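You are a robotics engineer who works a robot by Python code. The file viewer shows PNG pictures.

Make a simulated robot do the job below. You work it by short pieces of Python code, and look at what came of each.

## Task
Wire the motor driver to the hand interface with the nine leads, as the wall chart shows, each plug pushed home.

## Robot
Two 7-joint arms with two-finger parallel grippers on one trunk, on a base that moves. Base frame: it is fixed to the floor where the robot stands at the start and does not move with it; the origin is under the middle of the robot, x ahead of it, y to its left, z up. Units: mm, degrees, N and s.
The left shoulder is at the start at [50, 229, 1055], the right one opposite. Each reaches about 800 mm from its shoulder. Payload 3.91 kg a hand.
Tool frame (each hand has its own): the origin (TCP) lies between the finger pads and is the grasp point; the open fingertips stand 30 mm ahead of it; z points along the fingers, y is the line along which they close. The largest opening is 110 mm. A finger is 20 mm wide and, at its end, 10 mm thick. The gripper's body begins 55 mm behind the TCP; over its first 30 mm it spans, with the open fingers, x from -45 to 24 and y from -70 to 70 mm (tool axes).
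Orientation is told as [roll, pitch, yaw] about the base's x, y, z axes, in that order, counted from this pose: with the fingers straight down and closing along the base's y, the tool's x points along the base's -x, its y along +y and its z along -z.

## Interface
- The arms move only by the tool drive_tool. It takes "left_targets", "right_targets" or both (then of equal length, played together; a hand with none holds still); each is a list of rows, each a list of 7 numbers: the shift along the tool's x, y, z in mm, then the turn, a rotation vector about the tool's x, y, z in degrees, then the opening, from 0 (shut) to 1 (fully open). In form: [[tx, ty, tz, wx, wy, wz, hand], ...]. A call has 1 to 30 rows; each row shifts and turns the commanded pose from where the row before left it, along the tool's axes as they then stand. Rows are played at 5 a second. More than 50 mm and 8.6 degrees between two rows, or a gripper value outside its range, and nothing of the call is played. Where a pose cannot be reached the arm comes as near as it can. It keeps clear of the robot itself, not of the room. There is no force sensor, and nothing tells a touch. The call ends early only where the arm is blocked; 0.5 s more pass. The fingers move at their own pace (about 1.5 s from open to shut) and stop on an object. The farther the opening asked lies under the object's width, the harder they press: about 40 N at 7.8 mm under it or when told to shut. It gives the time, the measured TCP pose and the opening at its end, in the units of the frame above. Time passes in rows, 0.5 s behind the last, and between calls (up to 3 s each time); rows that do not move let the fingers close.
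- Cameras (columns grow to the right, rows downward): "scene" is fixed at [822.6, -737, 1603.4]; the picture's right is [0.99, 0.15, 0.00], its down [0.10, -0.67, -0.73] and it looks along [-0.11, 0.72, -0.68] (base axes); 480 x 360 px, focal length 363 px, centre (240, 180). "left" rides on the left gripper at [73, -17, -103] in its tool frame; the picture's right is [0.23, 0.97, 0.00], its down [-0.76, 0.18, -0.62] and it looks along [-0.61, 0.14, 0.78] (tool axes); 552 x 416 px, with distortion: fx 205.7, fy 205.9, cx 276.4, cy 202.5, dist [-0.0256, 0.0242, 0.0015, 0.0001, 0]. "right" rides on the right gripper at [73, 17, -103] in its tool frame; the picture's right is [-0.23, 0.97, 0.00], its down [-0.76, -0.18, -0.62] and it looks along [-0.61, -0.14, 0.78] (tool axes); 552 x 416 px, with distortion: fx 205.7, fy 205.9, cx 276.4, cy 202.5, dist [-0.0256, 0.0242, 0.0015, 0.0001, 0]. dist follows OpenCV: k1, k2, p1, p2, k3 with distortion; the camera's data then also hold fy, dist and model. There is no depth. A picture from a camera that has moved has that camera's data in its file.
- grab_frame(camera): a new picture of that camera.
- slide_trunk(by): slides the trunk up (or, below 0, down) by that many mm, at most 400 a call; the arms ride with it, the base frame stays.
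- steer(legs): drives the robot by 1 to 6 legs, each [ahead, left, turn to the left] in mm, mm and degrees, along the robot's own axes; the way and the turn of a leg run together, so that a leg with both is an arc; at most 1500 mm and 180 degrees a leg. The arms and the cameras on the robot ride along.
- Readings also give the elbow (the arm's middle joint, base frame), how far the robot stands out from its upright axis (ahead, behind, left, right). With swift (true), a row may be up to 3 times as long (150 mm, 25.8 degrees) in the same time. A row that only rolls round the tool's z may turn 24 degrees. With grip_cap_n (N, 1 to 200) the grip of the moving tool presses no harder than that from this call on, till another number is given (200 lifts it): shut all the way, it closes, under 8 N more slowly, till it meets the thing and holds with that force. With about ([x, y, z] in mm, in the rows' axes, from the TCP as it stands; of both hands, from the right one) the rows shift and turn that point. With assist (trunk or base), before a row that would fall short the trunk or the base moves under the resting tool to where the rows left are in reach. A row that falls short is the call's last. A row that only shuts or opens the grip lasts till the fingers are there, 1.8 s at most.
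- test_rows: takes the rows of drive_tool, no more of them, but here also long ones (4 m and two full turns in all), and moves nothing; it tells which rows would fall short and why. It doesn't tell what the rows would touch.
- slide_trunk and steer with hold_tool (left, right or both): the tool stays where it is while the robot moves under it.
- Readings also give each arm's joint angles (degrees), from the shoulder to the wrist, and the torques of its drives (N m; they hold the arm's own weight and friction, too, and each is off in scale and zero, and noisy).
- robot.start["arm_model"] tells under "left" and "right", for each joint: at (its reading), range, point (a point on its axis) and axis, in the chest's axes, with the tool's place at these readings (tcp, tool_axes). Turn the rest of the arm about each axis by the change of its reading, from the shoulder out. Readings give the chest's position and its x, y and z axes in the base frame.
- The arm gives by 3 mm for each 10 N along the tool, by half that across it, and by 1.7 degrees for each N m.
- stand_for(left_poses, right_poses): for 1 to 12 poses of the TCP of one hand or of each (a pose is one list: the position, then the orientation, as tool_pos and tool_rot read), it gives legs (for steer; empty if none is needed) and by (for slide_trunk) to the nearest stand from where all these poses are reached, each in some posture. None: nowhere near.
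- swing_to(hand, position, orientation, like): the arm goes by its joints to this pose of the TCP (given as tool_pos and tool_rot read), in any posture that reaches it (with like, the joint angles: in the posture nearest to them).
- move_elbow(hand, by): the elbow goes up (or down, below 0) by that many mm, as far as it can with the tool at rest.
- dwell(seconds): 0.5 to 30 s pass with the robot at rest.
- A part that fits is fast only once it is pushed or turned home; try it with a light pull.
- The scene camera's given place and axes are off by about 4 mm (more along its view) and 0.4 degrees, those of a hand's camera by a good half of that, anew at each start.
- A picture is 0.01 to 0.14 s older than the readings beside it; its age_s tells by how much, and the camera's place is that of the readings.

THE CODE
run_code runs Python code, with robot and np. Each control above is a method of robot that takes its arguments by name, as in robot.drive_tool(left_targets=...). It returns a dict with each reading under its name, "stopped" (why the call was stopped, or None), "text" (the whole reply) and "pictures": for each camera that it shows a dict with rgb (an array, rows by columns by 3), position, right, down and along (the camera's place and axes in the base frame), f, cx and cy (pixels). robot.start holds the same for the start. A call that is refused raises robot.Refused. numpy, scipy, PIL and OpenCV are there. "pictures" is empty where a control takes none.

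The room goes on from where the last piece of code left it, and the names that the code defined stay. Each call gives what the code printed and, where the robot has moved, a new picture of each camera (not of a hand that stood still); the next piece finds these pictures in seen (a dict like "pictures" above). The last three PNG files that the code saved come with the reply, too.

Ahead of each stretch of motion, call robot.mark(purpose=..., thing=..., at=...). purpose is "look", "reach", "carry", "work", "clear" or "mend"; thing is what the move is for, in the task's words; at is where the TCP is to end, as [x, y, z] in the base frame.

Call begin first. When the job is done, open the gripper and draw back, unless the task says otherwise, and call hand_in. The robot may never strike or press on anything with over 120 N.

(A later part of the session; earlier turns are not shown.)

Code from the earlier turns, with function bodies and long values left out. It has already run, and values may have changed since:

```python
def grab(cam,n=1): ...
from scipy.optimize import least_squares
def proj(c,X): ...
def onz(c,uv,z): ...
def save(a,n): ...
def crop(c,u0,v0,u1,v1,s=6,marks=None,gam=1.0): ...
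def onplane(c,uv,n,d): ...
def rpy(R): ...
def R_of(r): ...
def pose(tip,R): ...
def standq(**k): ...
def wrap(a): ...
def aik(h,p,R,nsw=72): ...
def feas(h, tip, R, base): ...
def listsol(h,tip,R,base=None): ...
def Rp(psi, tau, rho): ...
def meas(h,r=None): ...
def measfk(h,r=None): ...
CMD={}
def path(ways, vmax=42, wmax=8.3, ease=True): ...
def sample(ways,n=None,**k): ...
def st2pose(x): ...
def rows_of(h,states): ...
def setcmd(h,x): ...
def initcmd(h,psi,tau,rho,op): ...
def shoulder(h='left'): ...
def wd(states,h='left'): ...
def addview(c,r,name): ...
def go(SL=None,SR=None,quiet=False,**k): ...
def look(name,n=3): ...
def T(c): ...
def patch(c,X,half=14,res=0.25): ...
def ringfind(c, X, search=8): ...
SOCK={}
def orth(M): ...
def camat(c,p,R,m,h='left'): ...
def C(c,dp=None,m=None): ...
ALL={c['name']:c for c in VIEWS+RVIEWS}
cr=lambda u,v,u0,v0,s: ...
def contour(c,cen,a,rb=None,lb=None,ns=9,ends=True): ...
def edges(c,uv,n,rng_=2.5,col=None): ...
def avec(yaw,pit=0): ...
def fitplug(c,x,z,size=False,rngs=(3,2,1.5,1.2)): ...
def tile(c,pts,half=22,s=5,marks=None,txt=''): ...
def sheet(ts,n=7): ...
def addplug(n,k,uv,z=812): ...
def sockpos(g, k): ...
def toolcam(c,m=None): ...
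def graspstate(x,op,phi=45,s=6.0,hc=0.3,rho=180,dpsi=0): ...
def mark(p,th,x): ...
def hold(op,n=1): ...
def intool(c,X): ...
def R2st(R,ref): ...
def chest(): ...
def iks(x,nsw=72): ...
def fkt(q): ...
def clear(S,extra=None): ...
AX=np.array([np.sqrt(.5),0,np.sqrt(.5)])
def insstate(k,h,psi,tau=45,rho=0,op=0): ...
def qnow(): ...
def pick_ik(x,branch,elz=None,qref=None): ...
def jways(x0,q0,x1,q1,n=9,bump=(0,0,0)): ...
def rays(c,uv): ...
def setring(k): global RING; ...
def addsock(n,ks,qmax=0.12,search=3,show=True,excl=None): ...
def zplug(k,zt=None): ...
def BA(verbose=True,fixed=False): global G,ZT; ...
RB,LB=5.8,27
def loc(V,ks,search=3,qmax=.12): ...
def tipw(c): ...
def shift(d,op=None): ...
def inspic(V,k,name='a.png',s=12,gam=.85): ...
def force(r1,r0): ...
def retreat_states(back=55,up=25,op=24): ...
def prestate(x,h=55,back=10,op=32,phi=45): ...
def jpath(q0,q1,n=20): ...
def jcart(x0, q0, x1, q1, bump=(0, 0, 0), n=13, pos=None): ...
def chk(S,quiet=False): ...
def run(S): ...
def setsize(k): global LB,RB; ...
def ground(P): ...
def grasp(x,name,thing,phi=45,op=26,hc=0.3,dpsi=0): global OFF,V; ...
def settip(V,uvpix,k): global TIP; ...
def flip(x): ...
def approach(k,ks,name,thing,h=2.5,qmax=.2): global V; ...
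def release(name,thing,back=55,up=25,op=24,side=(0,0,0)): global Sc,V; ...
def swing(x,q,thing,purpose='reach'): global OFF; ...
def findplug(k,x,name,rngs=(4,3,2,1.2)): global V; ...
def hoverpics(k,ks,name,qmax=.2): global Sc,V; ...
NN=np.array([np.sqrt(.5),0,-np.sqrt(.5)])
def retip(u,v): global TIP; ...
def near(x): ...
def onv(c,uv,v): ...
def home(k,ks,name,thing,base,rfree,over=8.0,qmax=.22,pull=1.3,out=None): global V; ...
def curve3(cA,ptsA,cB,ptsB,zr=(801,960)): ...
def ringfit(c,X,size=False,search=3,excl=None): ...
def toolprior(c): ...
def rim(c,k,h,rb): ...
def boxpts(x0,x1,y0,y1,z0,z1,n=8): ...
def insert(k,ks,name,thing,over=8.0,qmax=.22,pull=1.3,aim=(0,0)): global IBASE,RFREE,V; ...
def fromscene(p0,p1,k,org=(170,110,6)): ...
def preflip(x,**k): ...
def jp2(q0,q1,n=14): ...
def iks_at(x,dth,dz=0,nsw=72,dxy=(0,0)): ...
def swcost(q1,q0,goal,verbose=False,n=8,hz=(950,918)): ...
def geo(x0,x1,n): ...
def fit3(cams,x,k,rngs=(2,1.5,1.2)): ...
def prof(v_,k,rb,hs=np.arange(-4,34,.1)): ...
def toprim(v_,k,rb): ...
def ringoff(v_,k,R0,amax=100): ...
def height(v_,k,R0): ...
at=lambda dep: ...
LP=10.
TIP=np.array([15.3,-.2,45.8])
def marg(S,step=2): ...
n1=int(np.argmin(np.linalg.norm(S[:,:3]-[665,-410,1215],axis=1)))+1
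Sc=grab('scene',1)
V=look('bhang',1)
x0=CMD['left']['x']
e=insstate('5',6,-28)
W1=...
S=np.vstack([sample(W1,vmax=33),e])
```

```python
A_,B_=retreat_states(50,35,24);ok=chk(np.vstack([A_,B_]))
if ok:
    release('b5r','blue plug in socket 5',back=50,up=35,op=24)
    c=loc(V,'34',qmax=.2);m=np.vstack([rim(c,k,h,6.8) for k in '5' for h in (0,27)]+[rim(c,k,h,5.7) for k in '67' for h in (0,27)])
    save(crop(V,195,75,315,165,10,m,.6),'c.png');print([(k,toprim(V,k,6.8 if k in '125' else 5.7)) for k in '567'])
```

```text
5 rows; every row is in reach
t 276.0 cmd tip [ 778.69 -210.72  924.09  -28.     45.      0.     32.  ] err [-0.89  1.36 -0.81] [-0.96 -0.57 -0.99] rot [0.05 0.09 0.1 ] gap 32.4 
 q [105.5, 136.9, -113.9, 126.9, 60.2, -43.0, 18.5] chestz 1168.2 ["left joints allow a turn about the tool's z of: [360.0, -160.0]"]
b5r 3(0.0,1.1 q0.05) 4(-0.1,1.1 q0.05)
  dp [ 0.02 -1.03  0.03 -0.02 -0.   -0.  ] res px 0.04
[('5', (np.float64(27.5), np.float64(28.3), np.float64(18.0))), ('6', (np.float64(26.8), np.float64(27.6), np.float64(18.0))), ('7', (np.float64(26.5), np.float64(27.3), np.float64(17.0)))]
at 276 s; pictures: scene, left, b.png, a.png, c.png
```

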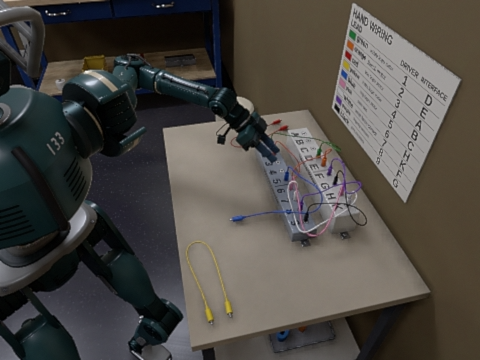

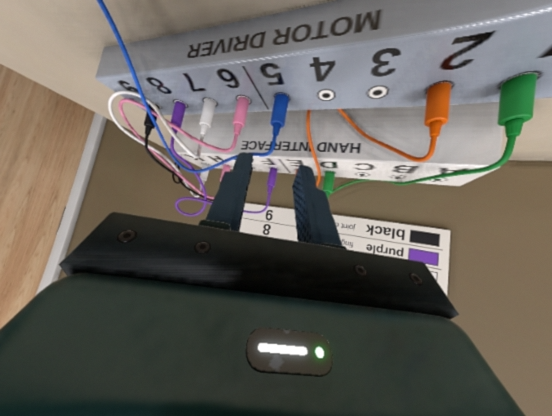

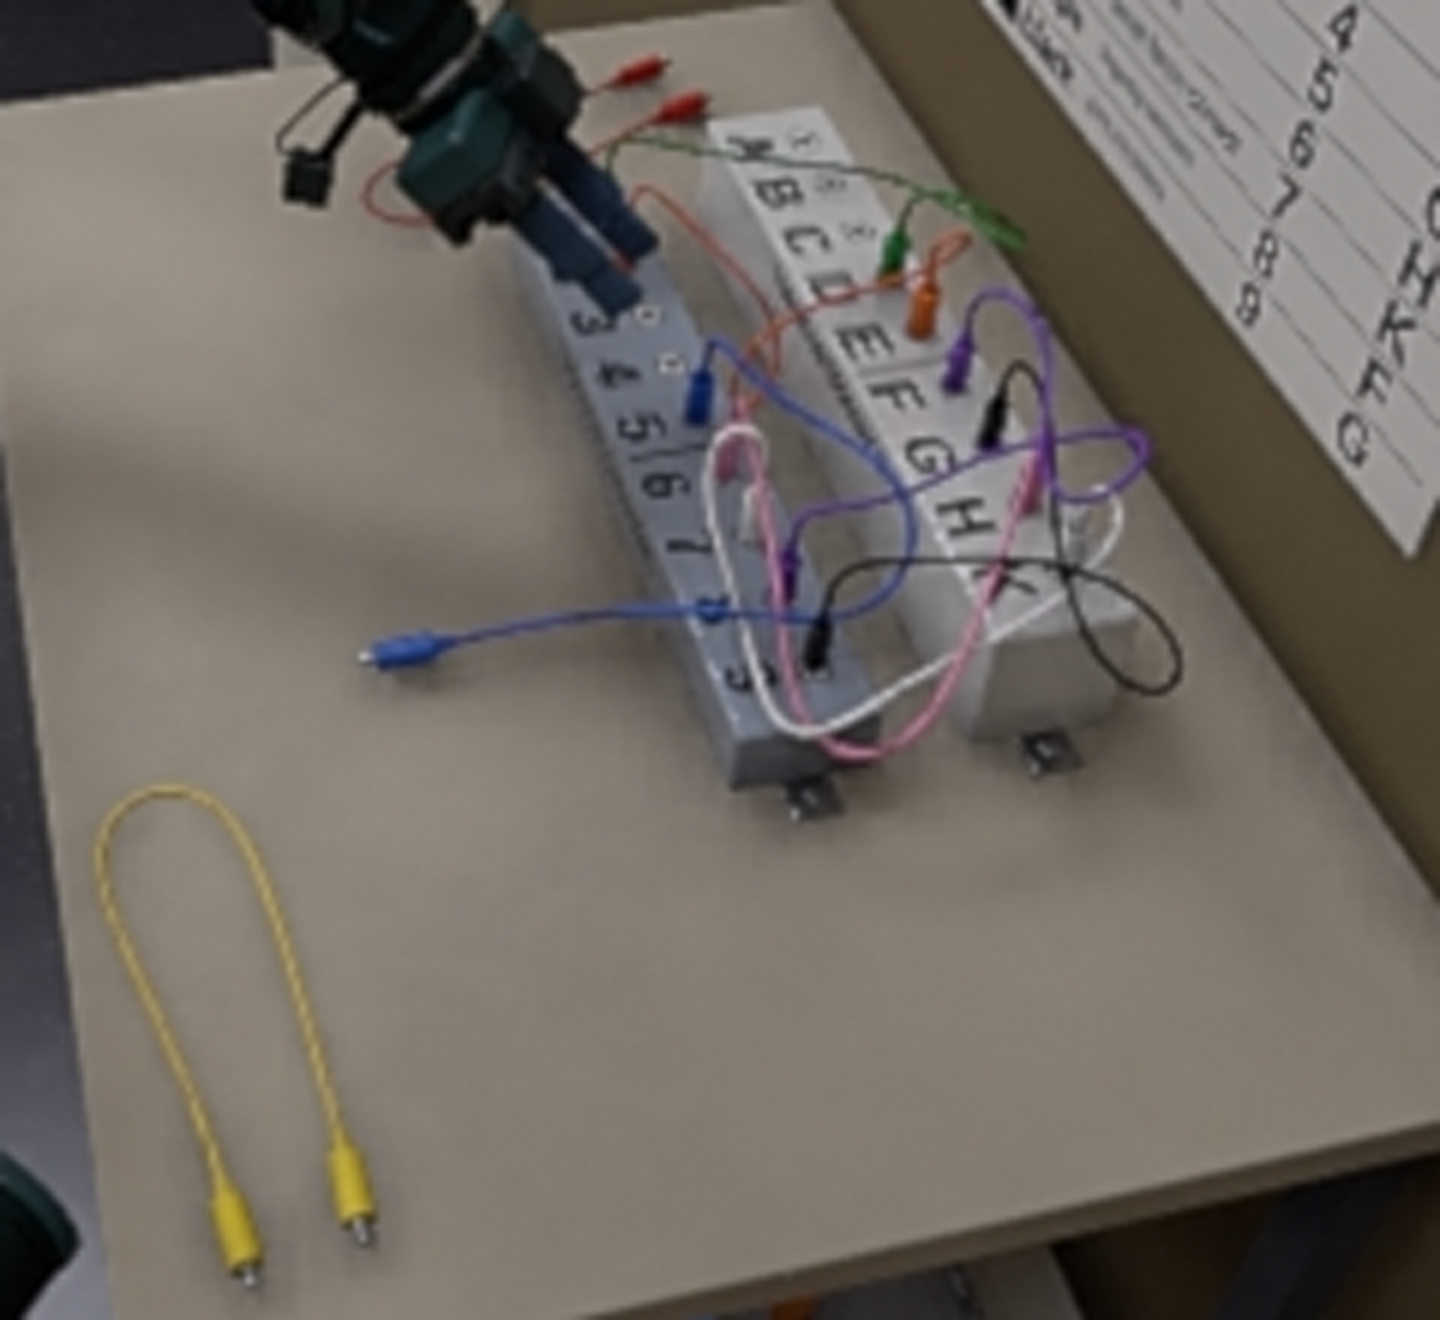

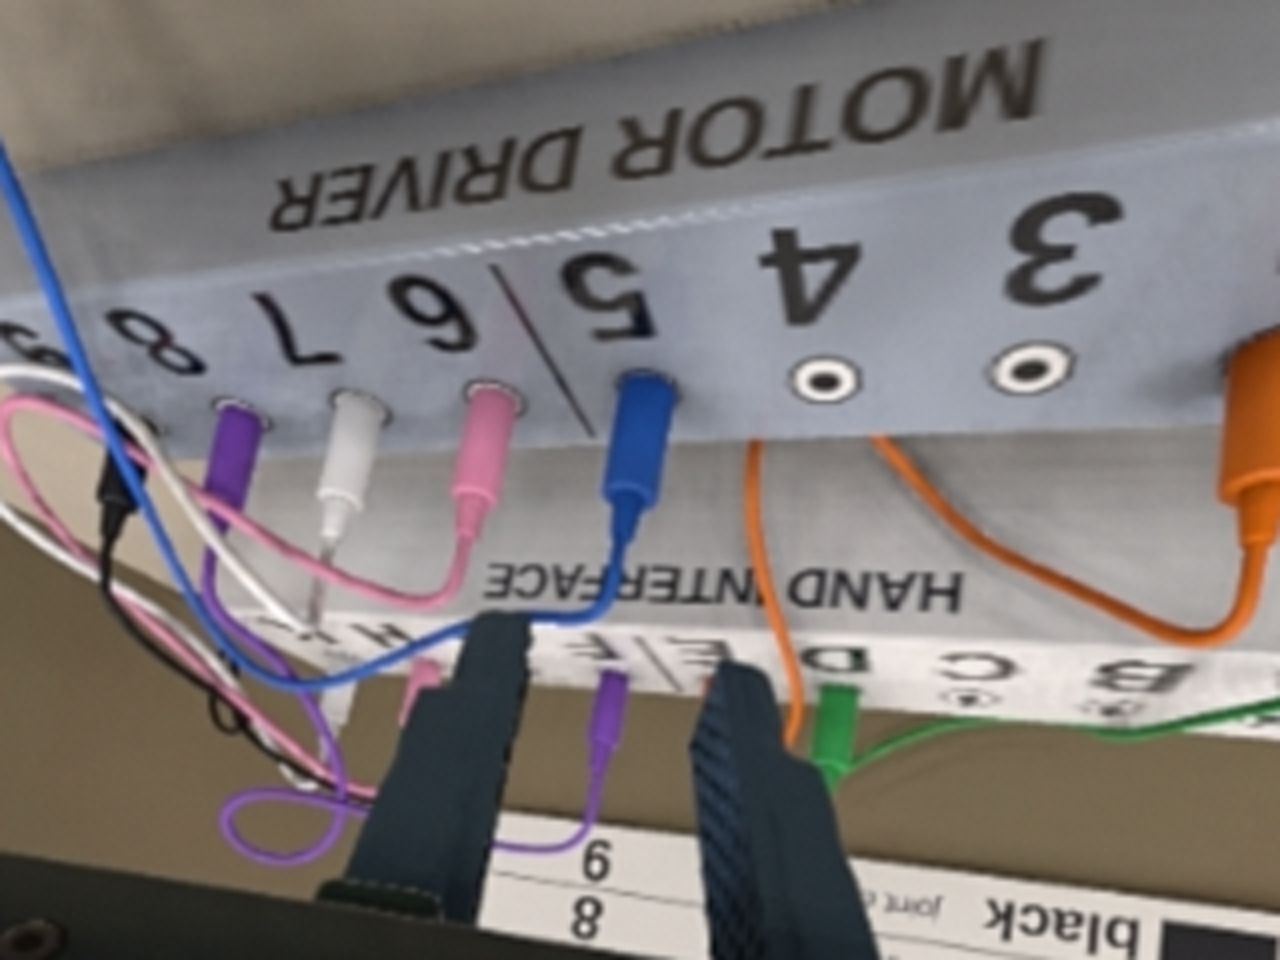

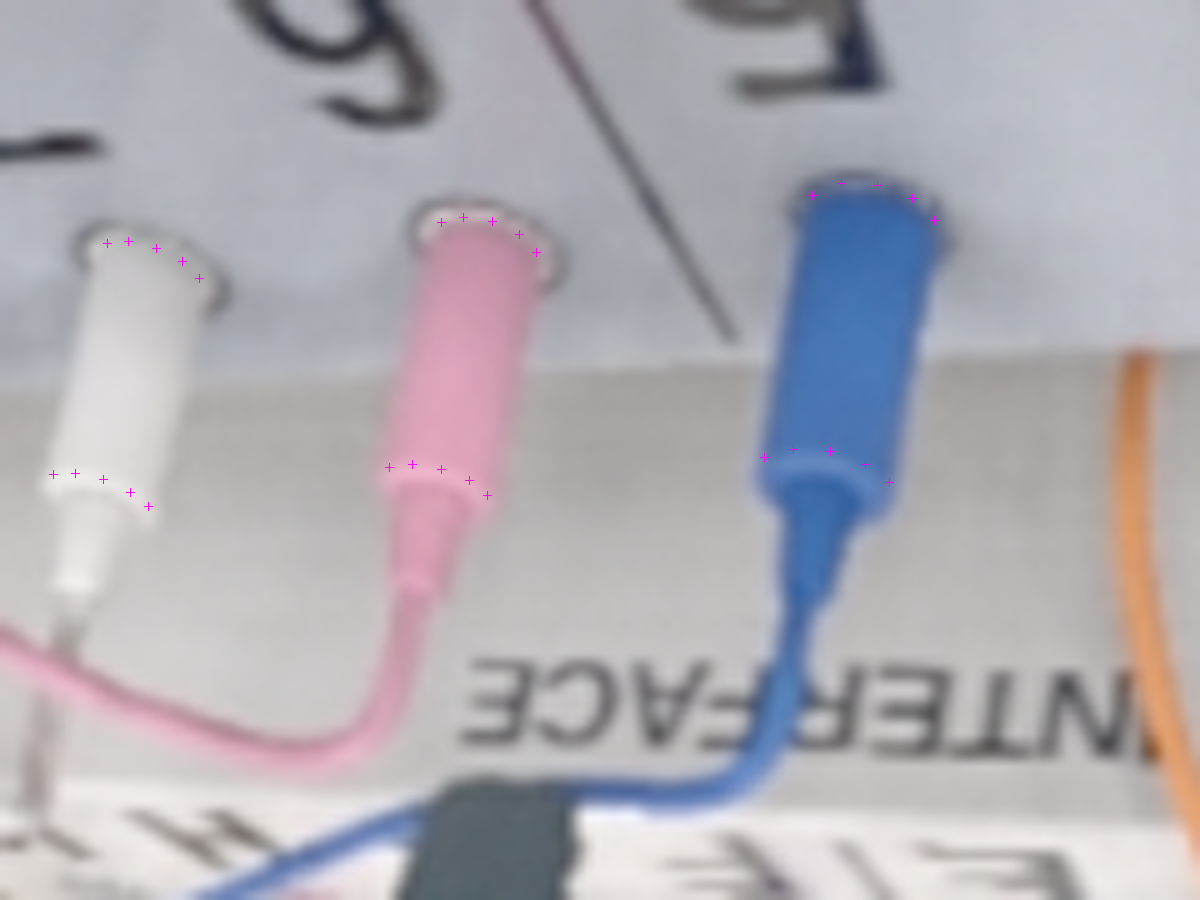

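```python
xb=fromscene((378,656),(437,647),'b');setsize('b');xb=fitplug(C(Sc),xb,zplug('b'),False,(2,1.5,1.2))[0];print(xb)
OFF=np.array([-.3,.2,.3]);p_=preflip(xb,op=34,h=60);x0=CMD['left']['x']
S=sample([x0,[705,-235,925,-20,12,0,33],[665,-295,900,-9,-20,0,34],p_]);print(clear(S),wd(S));print(S.round()[:,:5].tolist())
if chk(np.vstack([S,p_+[-9,0,-58,0,0,0,0]])):
    SU=S.copy();mark('reach','second plug of the blue lead',p_);go(SU[:5]);V=look('b2side',3);c=C(V);Sc=grab('scene',5)
    q=proj(c,[np.r_[xb[:2],808]])[0].astype(int);print(q);save(crop(V,q[0]-35,max(q[1]-35,0),q[0]+35,max(q[1]-35,0)+80,12,contour(c,np.r_[xb[:2],zplug('b')],avec(xb[2]))[0],.8),'a.png')
    save(crop(Sc,222,205,262,230,30,contour(C(Sc),np.r_[xb[:2],zplug('b')],avec(xb[2]))[0],.8),'b.png')
```

```text
[ 637.33 -318.37  182.85]
[78, 119, 120, 121, 121, 117, 109, 100, 91, 81, 71, 59] [296 288 286 292 303 319 340 363 386 410 433 456]
[[758.0, -213.0, 925.0, -26.0, 37.0], [739.0, -218.0, 925.0, -25.0, 29.0], [723.0, -225.0, 925.0, -23.0, 22.0], [708.0, -233.0, 925.0, -21.0, 14.0], [696.0, -243.0, 924.0, -18.0, 6.0], [686.0, -258.0, 919.0, -16.0, -1.0], [677.0, -275.0, 912.0, -13.0, -9.0], [669.0, -289.0, 904.0, -11.0, -16.0], [662.0, -299.0, 896.0, -8.0, -24.0], [656.0, -307.0, 888.0, -4.0, -31.0], [651.0, -314.0, 878.0, -1.0, -38.0], [647.0, -318.0, 868.0, 3.0, -45.0]]
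13 rows; every row is in reach
t 277.7 cmd tip [ 696.43 -242.87  923.78  -18.35    6.41    0.     33.2 ] err [-1.39  0.4  -0.5 ] [-1.55 -0.7  -0.89] rot [0.13 0.08 0.06] gap 33.1 
 q [98.5, 115.3, -101.5, 128.3, 80.5, -84.6, 42.7] chestz 1168.1 ["left joints allow a turn about the tool's z of: [210.0, -130.0]"]
[194  57]
at 278 s; pictures: scene, left, a.png, b.png
```

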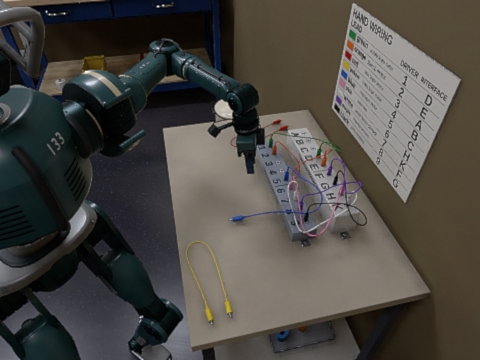

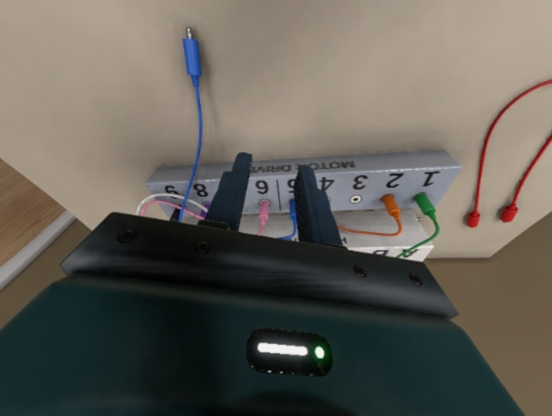

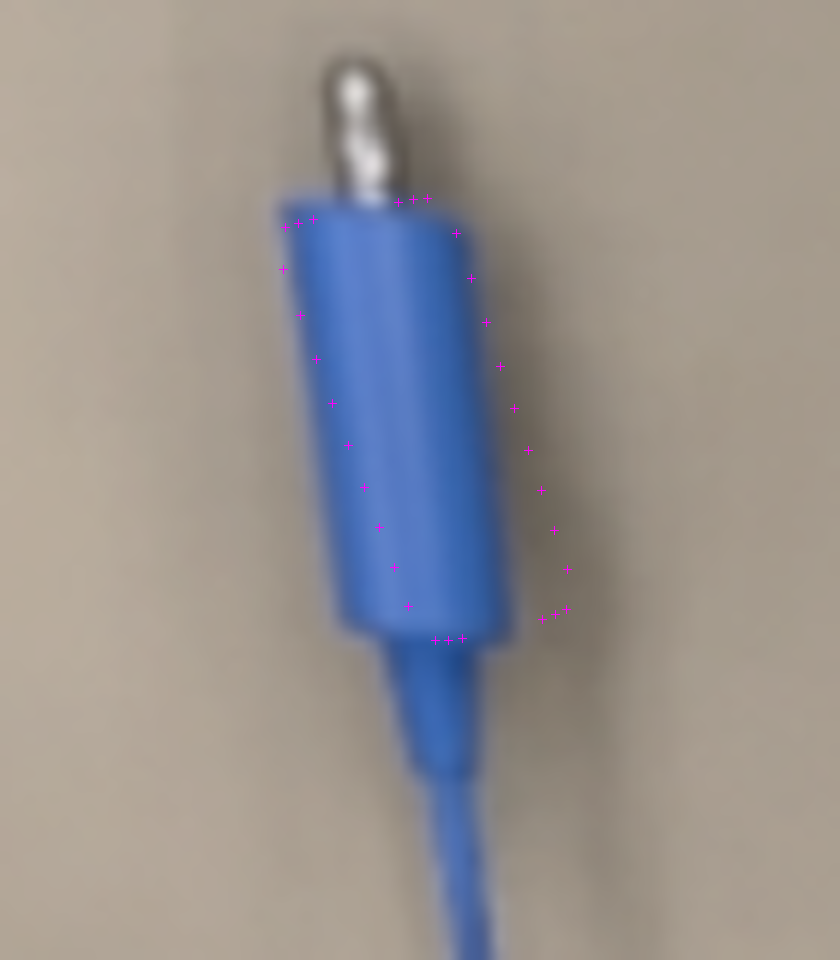

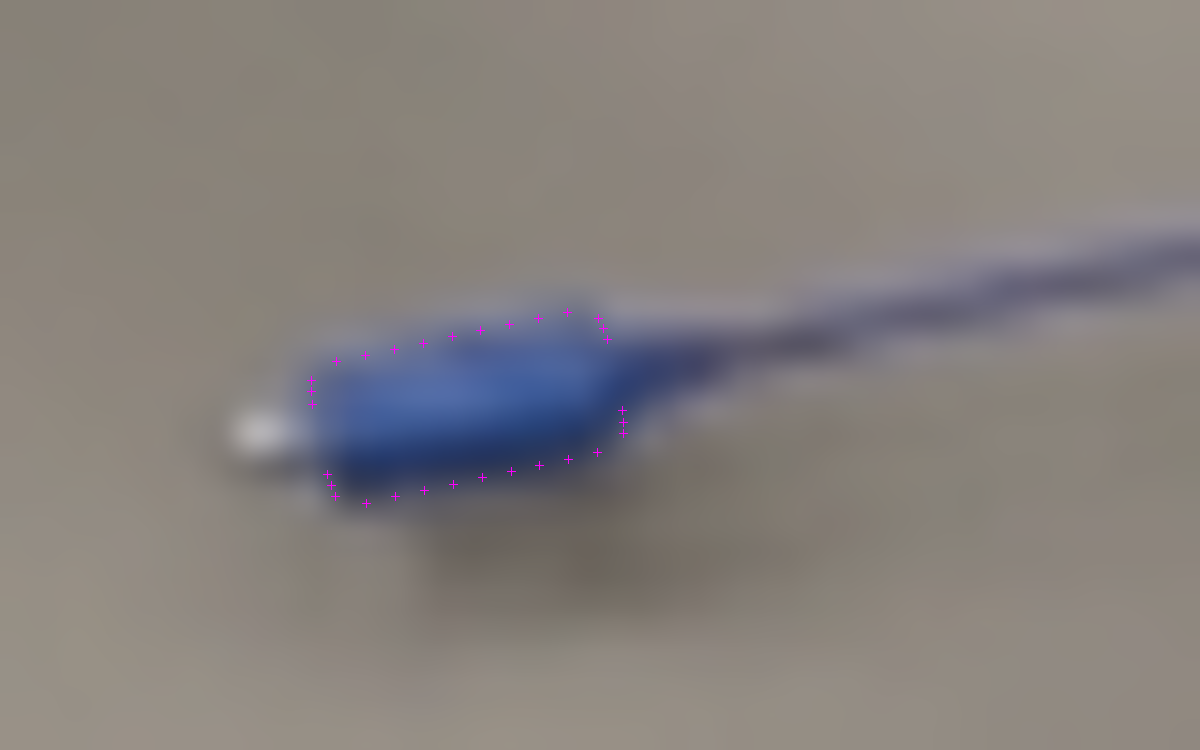

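```python
def fit3(cams,x,k,rngs=(2,1.5,1.2),z=None,tilt=0.,w0=.3):
    setsize(k);y=np.r_[x[0],x[1],zplug(k) if z is None else z,x[2],tilt,np.zeros(2*len(cams))]
    def con(y,i):
        uv,n=contour(cams[i],y[:3],axis3(y[3],y[4]));return uv+y[5+2*i:7+2*i],n
    for rg in rngs:
        T_=[]
        for i,c in enumerate(cams):
            uv,n=con(y,i);s,g=edges(c,uv,n,rg);T_.append((uv+s[:,None]*n,n,np.sqrt(np.minimum(g/(np.median(g)+1e-6),1))))
        r=least_squares(lambda y:np.concatenate([w*((con(y,i)[0]-tg)*n).sum(1) for i,(tg,n,w) in enumerate(T_)]+[y[5:]*w0]),y,loss='soft_l1',f_scale=.25);y=r.x
    return y,np.median(np.abs(r.fun))
def axis3(h,t): return np.array([np.cos(np.radians(h))*np.cos(np.radians(t)),np.sin(np.radians(h))*np.cos(np.radians(t)),-np.sin(np.radians(t))])
xf=fitplug(c,[637,-320,176],zplug('b'),False,(4,3,2,1.2));print(xf)
y,res=fit3([c,C(Sc)],[637.5,-320.5,177],'b',(3,2,1.5,1.2),z=809.5,tilt=8,w0=1.);print(y,res)
save(crop(V,q[0]-35,max(q[1]-35,0),q[0]+35,max(q[1]-35,0)+80,12,contour(c,y[:3],axis3(y[3],y[4]))[0]+y[5:7],.8),'a.png')
```

```text
(array([ 637.4 , -320.91,  166.86]), np.float64(0.08014031936394903), np.float64(33.502959544560966))
[ 637.03 -319.61  811.07  171.97   12.63    0.03    0.12    0.03    0.43] 0.10224497629332877
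at 278 s; pictures: a.png
```

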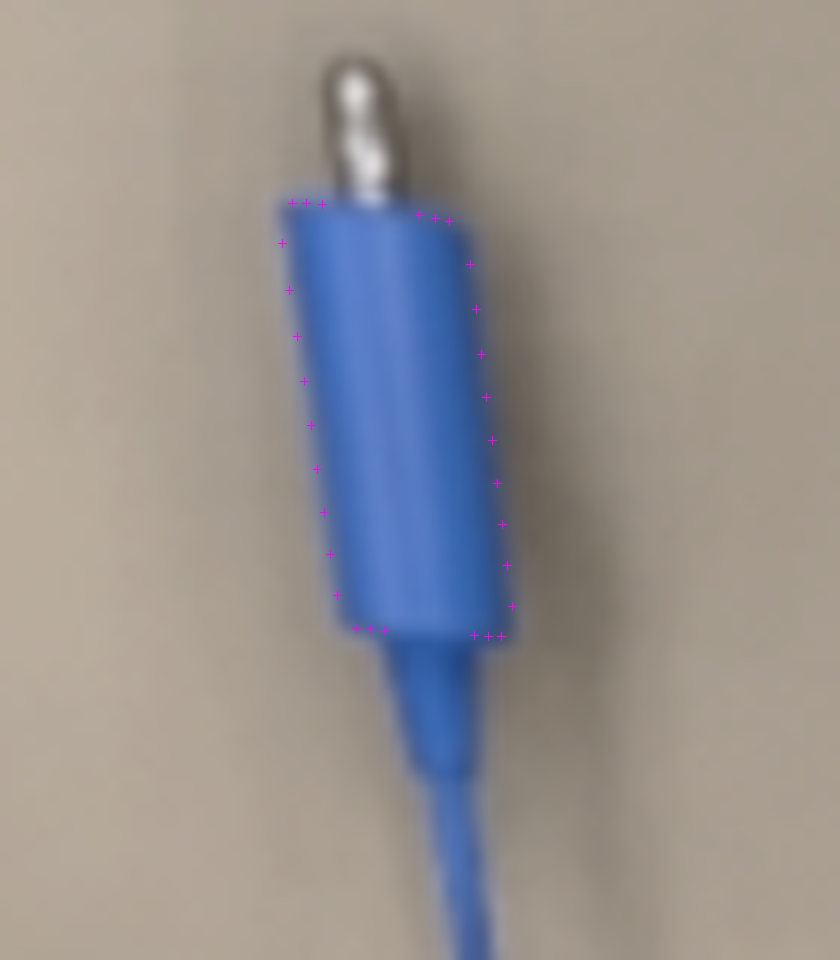

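```python
VS=V
def grasp3(y,op,tipd):
    R=Rp(y[3],45-y[4],180);pin=y[:3]+(LB/2+LP)*axis3(y[3],y[4]);tcp=pin-R@tipd
    return np.r_[tcp+30*R[:,2]-OFF,y[3],45-y[4],180,op]
def toflip(x):
    p=flip(x);p[5]=wrap(p[5]);p[3]=wrap(p[3]);return p
LP=10.;TD=np.array([16.2,-.2,44.9]);setsize('b');OFF=np.array([-.5,.2,0])
g_=toflip(grasp3(y,34,TD));p_=g_+[10,-1,55,0,0,0,0];print(g_,clear([g_]));x0=CMD['left']['x']
S=sample([x0,[667,-295,902,-12,-15,0,34],p_]);print(clear(S))
if chk(np.vstack([S,g_])):
    mark('reach','second plug of the blue lead',g_);go(S);V=look('b2pre',3);c=C(V)
    y2,res=fit3([c,C(VS),C(Sc)],[y[0],y[1],y[3]],'b',(3,2,1.5,1.2),z=y[2],tilt=y[4],w0=1.);print(y2,res,'off',c['tp']-CMD['left']['p'])
    save(crop(V,220,120,320,215,12,contour(c,y2[:3],axis3(y2[3],y2[4]))[0],.8),'a.png')
```

```text
[ 636.3  -319.43  809.84   -8.03  -32.37    0.     34.  ] [3]
[117, 107, 95, 79, 58]
6 rows; every row is in reach
t 279.2 cmd tip [ 646.3  -320.43  864.84   -8.03  -32.37    0.     34.  ] err [-1.8  -0.51 -0.58] [-2.06 -1.03 -0.92] rot [ 0.07 -0.08  0.27] gap 33.1 
 q [88.4, 84.5, -110.2, 102.3, 112.2, -87.4, 52.8] chestz 1168.1 ["left joints allow a turn about the tool's z of: [220.0, -120.0]"]
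[ 637.04 -319.92  810.53  171.79   12.79   -0.1    -0.08    0.14    0.19    0.      0.24] 0.09736152137820885 off [-1.62 -0.58 -0.41]
at 279 s; pictures: scene, left, a.png
```

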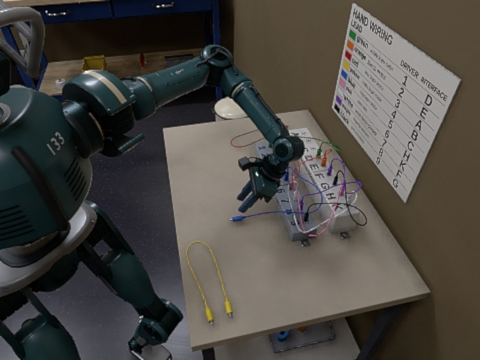

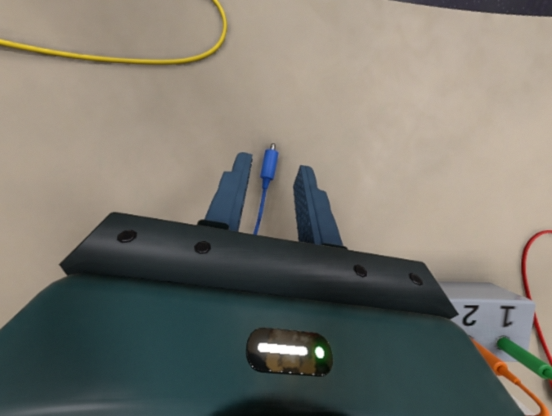

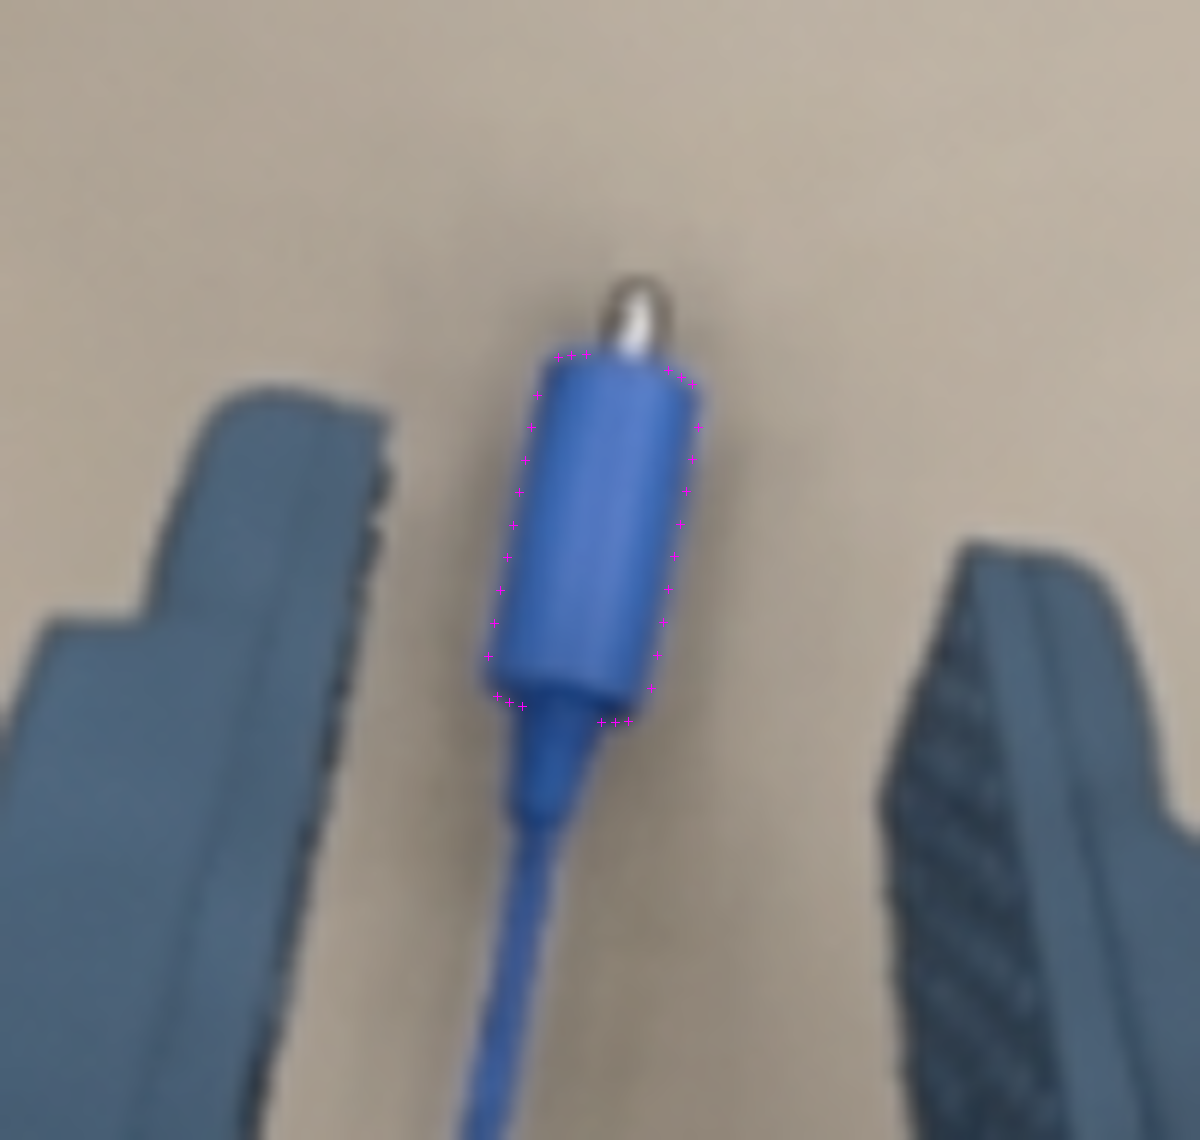

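```python
OFF=np.array([-1.3,-.4,0.]);TIP=TD.copy();gs=toflip(grasp3(y2,28,TD));sh=gs.copy();sh[6]=0
S=np.vstack([sample([CMD['left']['x'],gs+[0,0,12,0,0,0,0]],vmax=25),gs+[0,0,3,0,0,0,0],gs,sh])
if chk(S):
    mark('reach','second plug of the blue lead',gs);go(S);V=look('b2g');ALL['b2g']=V;c=C(V);print('off',c['tp']-CMD['left']['p'])
    tc=toolcam(V);m=np.vstack([proj(tc,[TIP]),contour(tc,TIP-(LP+LB/2)*AX,AX)[0]]);save(crop(V,250,125,305,215,13,m,.8),'a.png')
    pin=y2[:3]+(LB/2+LP)*axis3(y2[3],y2[4]);print(pin,intool(c,pin),c['tR'].T@axis3(y2[3],y2[4]))
```

```text
5 rows; every row is in reach
t 280.9 cmd tip [ 637.11 -319.14  809.3    -8.21  -32.21    0.      0.  ] err [-0.09  0.6  -0.18] [-1.08 -0.54 -0.45] rot [-0.08  0.   -0.04] gap 12.8 
 q [81.4, 80.9, -113.0, 99.5, 111.0, -78.2, 49.6] chestz 1168.1 ["left joints allow a turn about the tool's z of: [220.0, -120.0]"]
off [-0.79 -0.32 -0.63]
[ 614.35 -316.65  805.33] [16.94 -0.35 44.64] [ 0.71 -0.    0.71]
at 281 s; pictures: scene, left, a.png
```

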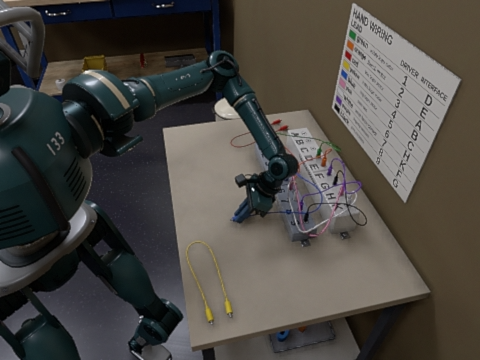

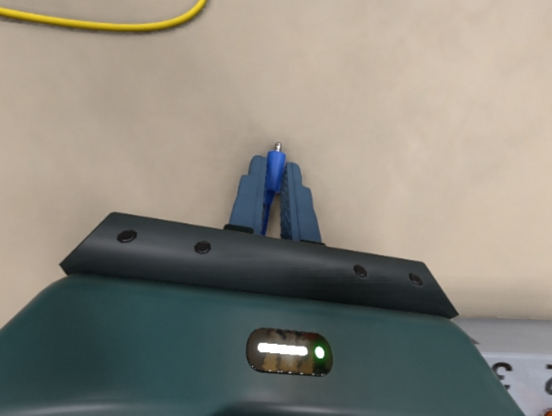

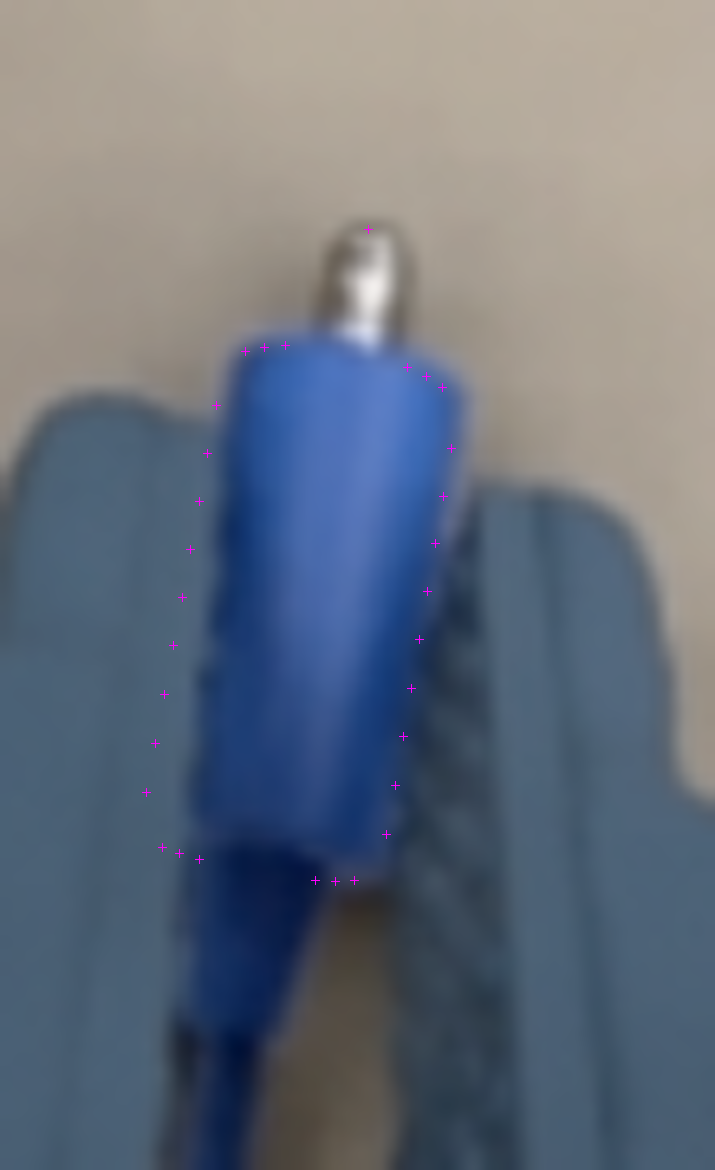

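```python
TIP=intool(c,onz(c,cr(375,219,250,125,13),pin[2]));print(TIP,NN@TIP)
x0=CMD['left']['x'];OFF=np.array([-.4,-.3,.3]);e=insstate('C',6,-60);print(e)
S=sample([x0,x0+[8,0,60,-3,7,0,0],[725,-310,975,-28,8,0,0],[850,-240,1010,-50,36,0,0],e+[-10,-10,56,0,0,0,0],e+[0,0,10,0,0,0,0]]);S=np.vstack([S,e]);print(clear(S,TIP),wd(S))
if chk(S):
    mark('carry','second plug of the blue lead to socket C',e);run(S);hoverpics('C','ABC','bCh')
```

```text
[16.95  0.02 44.65] -19.586806716903787
[ 925.52 -146.42  903.78  -60.     45.      0.      0.  ]
[42, 78, 104, 125, 142, 155, 146, 134, 141, 146, 139, 100, 83, 55, 16, 6] [399 374 356 343 334 329 330 339 358 387 425 463 500 531 546 548]
16 rows; every row is in reach
t 285.1 cmd tip [ 925.52 -146.42  903.78  -60.     45.      0.      0.  ] err [-0.51 -1.21  0.11] [ 0.27 -0.83  0.19] rot [-0.37  0.03 -0.11] gap 12.8 
 q [128.1, 109.5, -128.6, 60.3, 123.4, -61.6, -70.9] chestz 1166.9 ["left joints allow a turn about the tool's z of: [100.0, -250.0]"]
bCh A(0.6,0.2 q0.10) B(0.6,0.4 q0.14) C(0.7,0.5 q0.14)
  dp [-0.9  -0.12  0.22 -0.    0.01 -0.01] res px 0.06
tip-socket [-1.1  -1.23  6.37] off [-1.43 -1.24  0.57]
at 285 s; pictures: scene, left, a.png, b.png
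```

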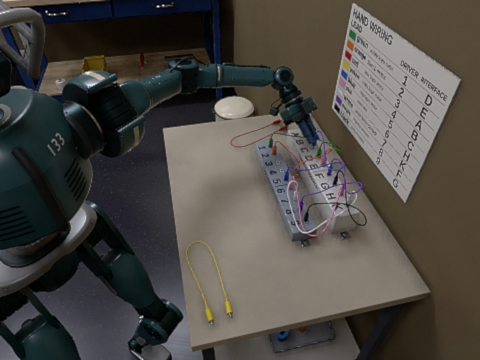

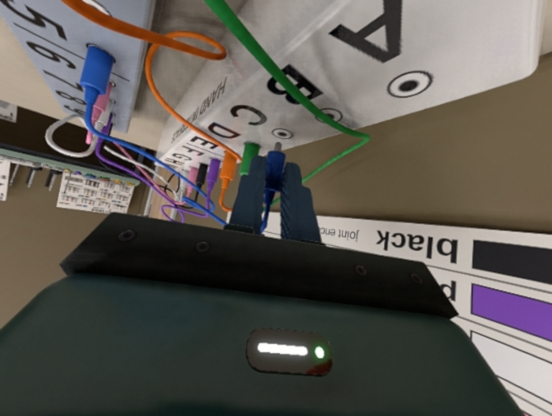

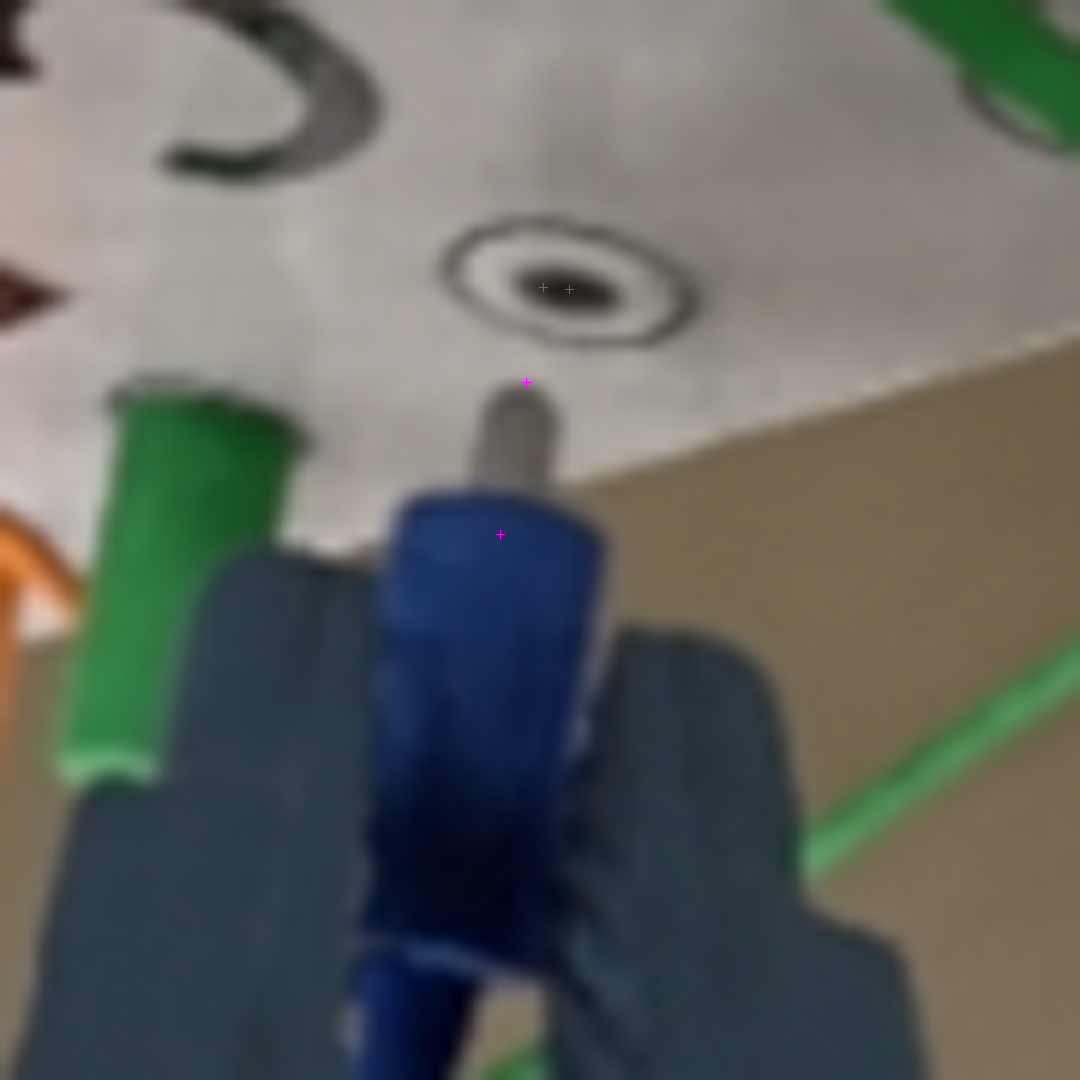

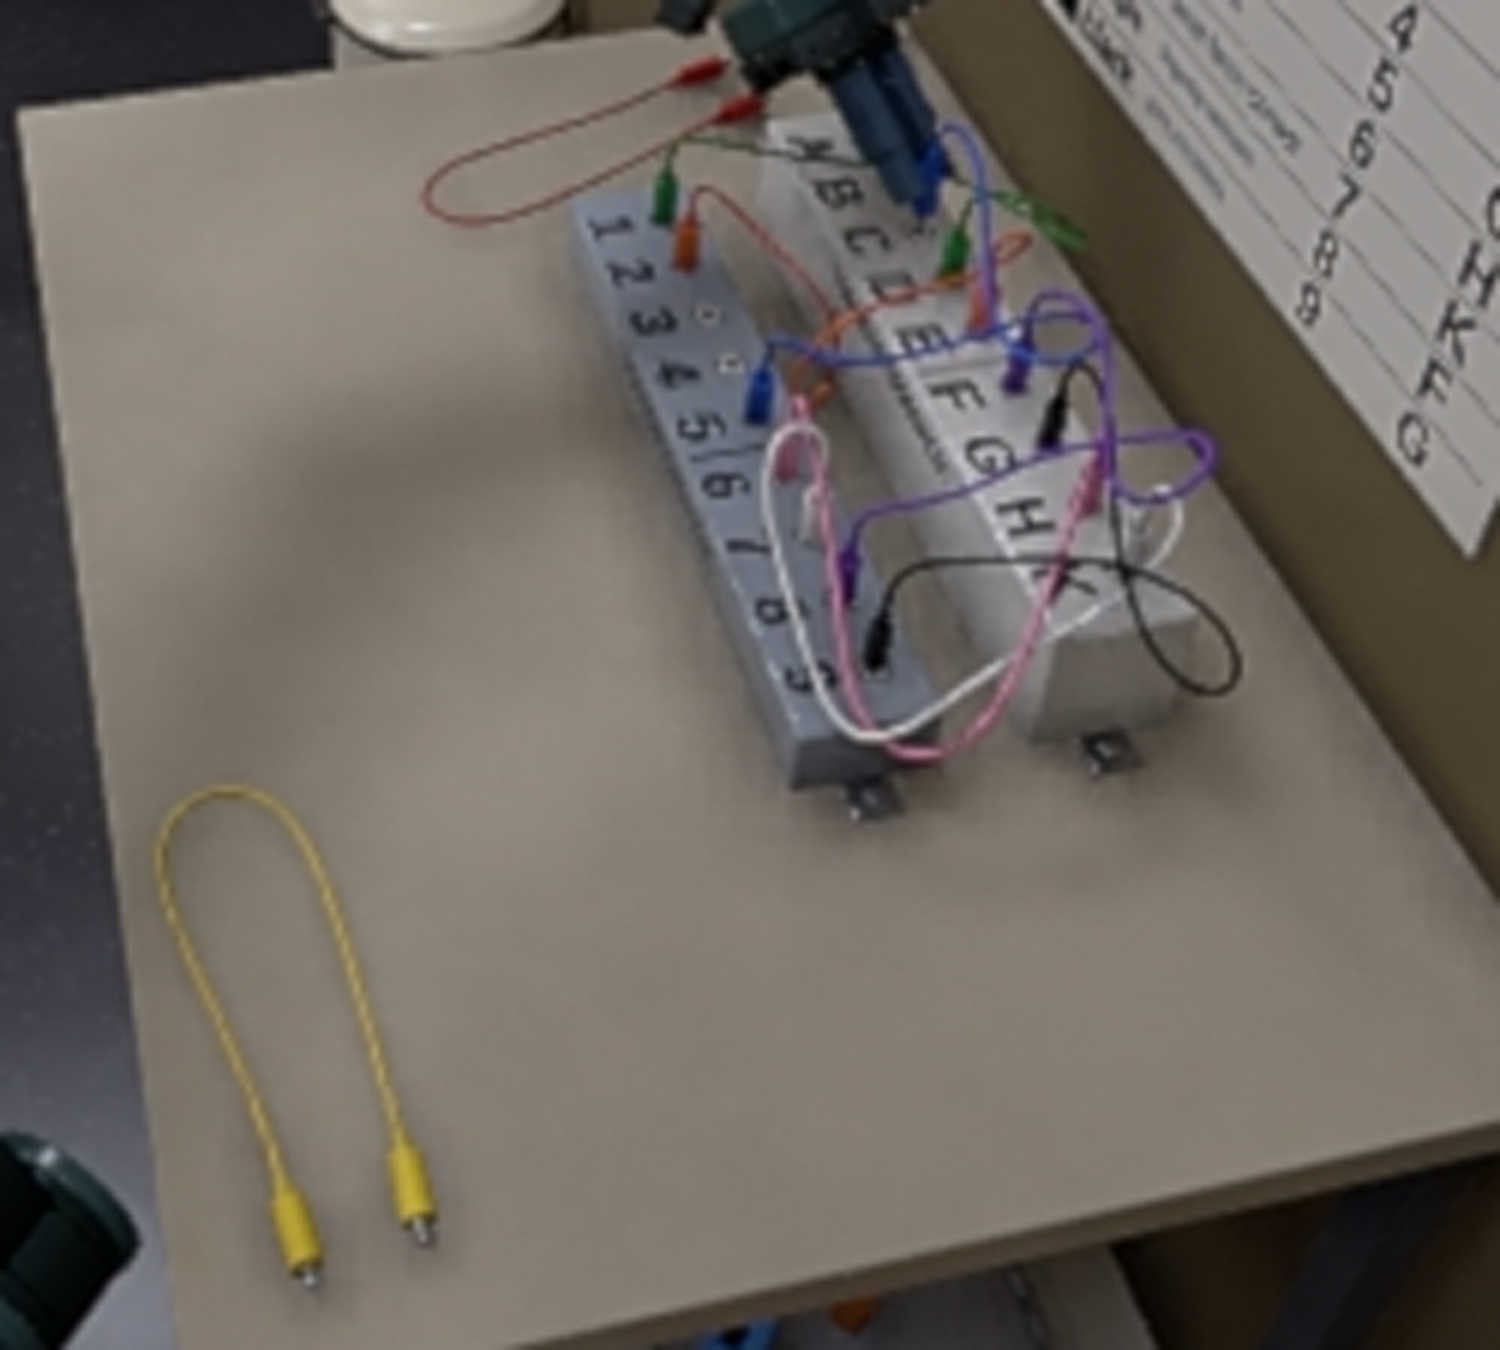

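```python
c=loc(V,'AC',qmax=.2);retip(525,383);print(tipw(C(V))-SOCK['C'])
insert('C','A','bC','blue plug in socket C',over=10,aim=(-.2,-.2),pull=1.6)
```

```text
bCh A(-0.0,0.0 q0.09) C(0.0,-0.0 q0.14)
  dp [-0.86 -0.16  0.19  0.    0.   -0.01] res px 0.05
TIP [16.89 -0.04 44.59] perp -19.586806716903794 along 43.47933969183665
[-1.12 -1.29  6.4 ]
t 286.2 cmd tip [ 926.44 -145.32  890.37  -60.     45.      0.      0.  ] err [-1.71  1.03  3.91] [-1.45  0.71  2.45] rot [-0.54 -0.07 -0.11] gap 12.8 
 q [130.0, 109.2, -132.2, 58.6, 125.3, -60.7, -73.1] chestz 1166.1 ["left joints allow a turn about the tool's z of: [100.0, -260.0]"]
bCi A(-0.0,1.7 q0.09)
  dp [-0.29 -1.59  0.23 -0.    0.    0.  ] res px 0.02
IN [-0.6   0.31 -3.55] [ 1.6  -2.18 -5.66]
t 287.3 cmd tip [ 926.44 -145.32  877.37  -60.     45.      0.      0.  ] err [-2.66  0.01  9.91] [-1.51 -0.07 11.46] rot [-0.64 -0.69  0.19] gap 12.8 
 q [131.4, 109.3, -134.6, 58.0, 126.4, -59.5, -74.6] chestz 1168.1 ["left joints allow a turn about the tool's z of: [100.0, -260.0]"]
bCs A(-0.9,1.6 q0.11)
  dp [-0.05 -1.17  0.57  0.   -0.   -0.  ] res px 0.01
PRESS [-0.22  0.21 -9.66] [  4.6   -7.16 -20.41]
t 287.9 cmd tip [ 926.44 -145.32  888.97  -60.     45.      0.      0.  ] err [-0.21 -0.32 -0.49] [-0.8  -0.36 -1.5 ] rot [0.09 0.05 0.1 ] gap 12.8 
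 q [129.9, 109.1, -133.0, 58.8, 125.2, -60.0, -73.1] chestz 1166.1 ["left joints allow a turn about the tool's z of: [100.0, -260.0]"]
bCp A(-0.1,1.0 q0.11)
  dp [-0.19 -0.87  0.18 -0.    0.    0.  ] res px 0.01
PULL [  0.23   0.04 -10.13] [ 1.59 -2.07  0.86]
at 288 s; pictures: scene, left, a.png
```

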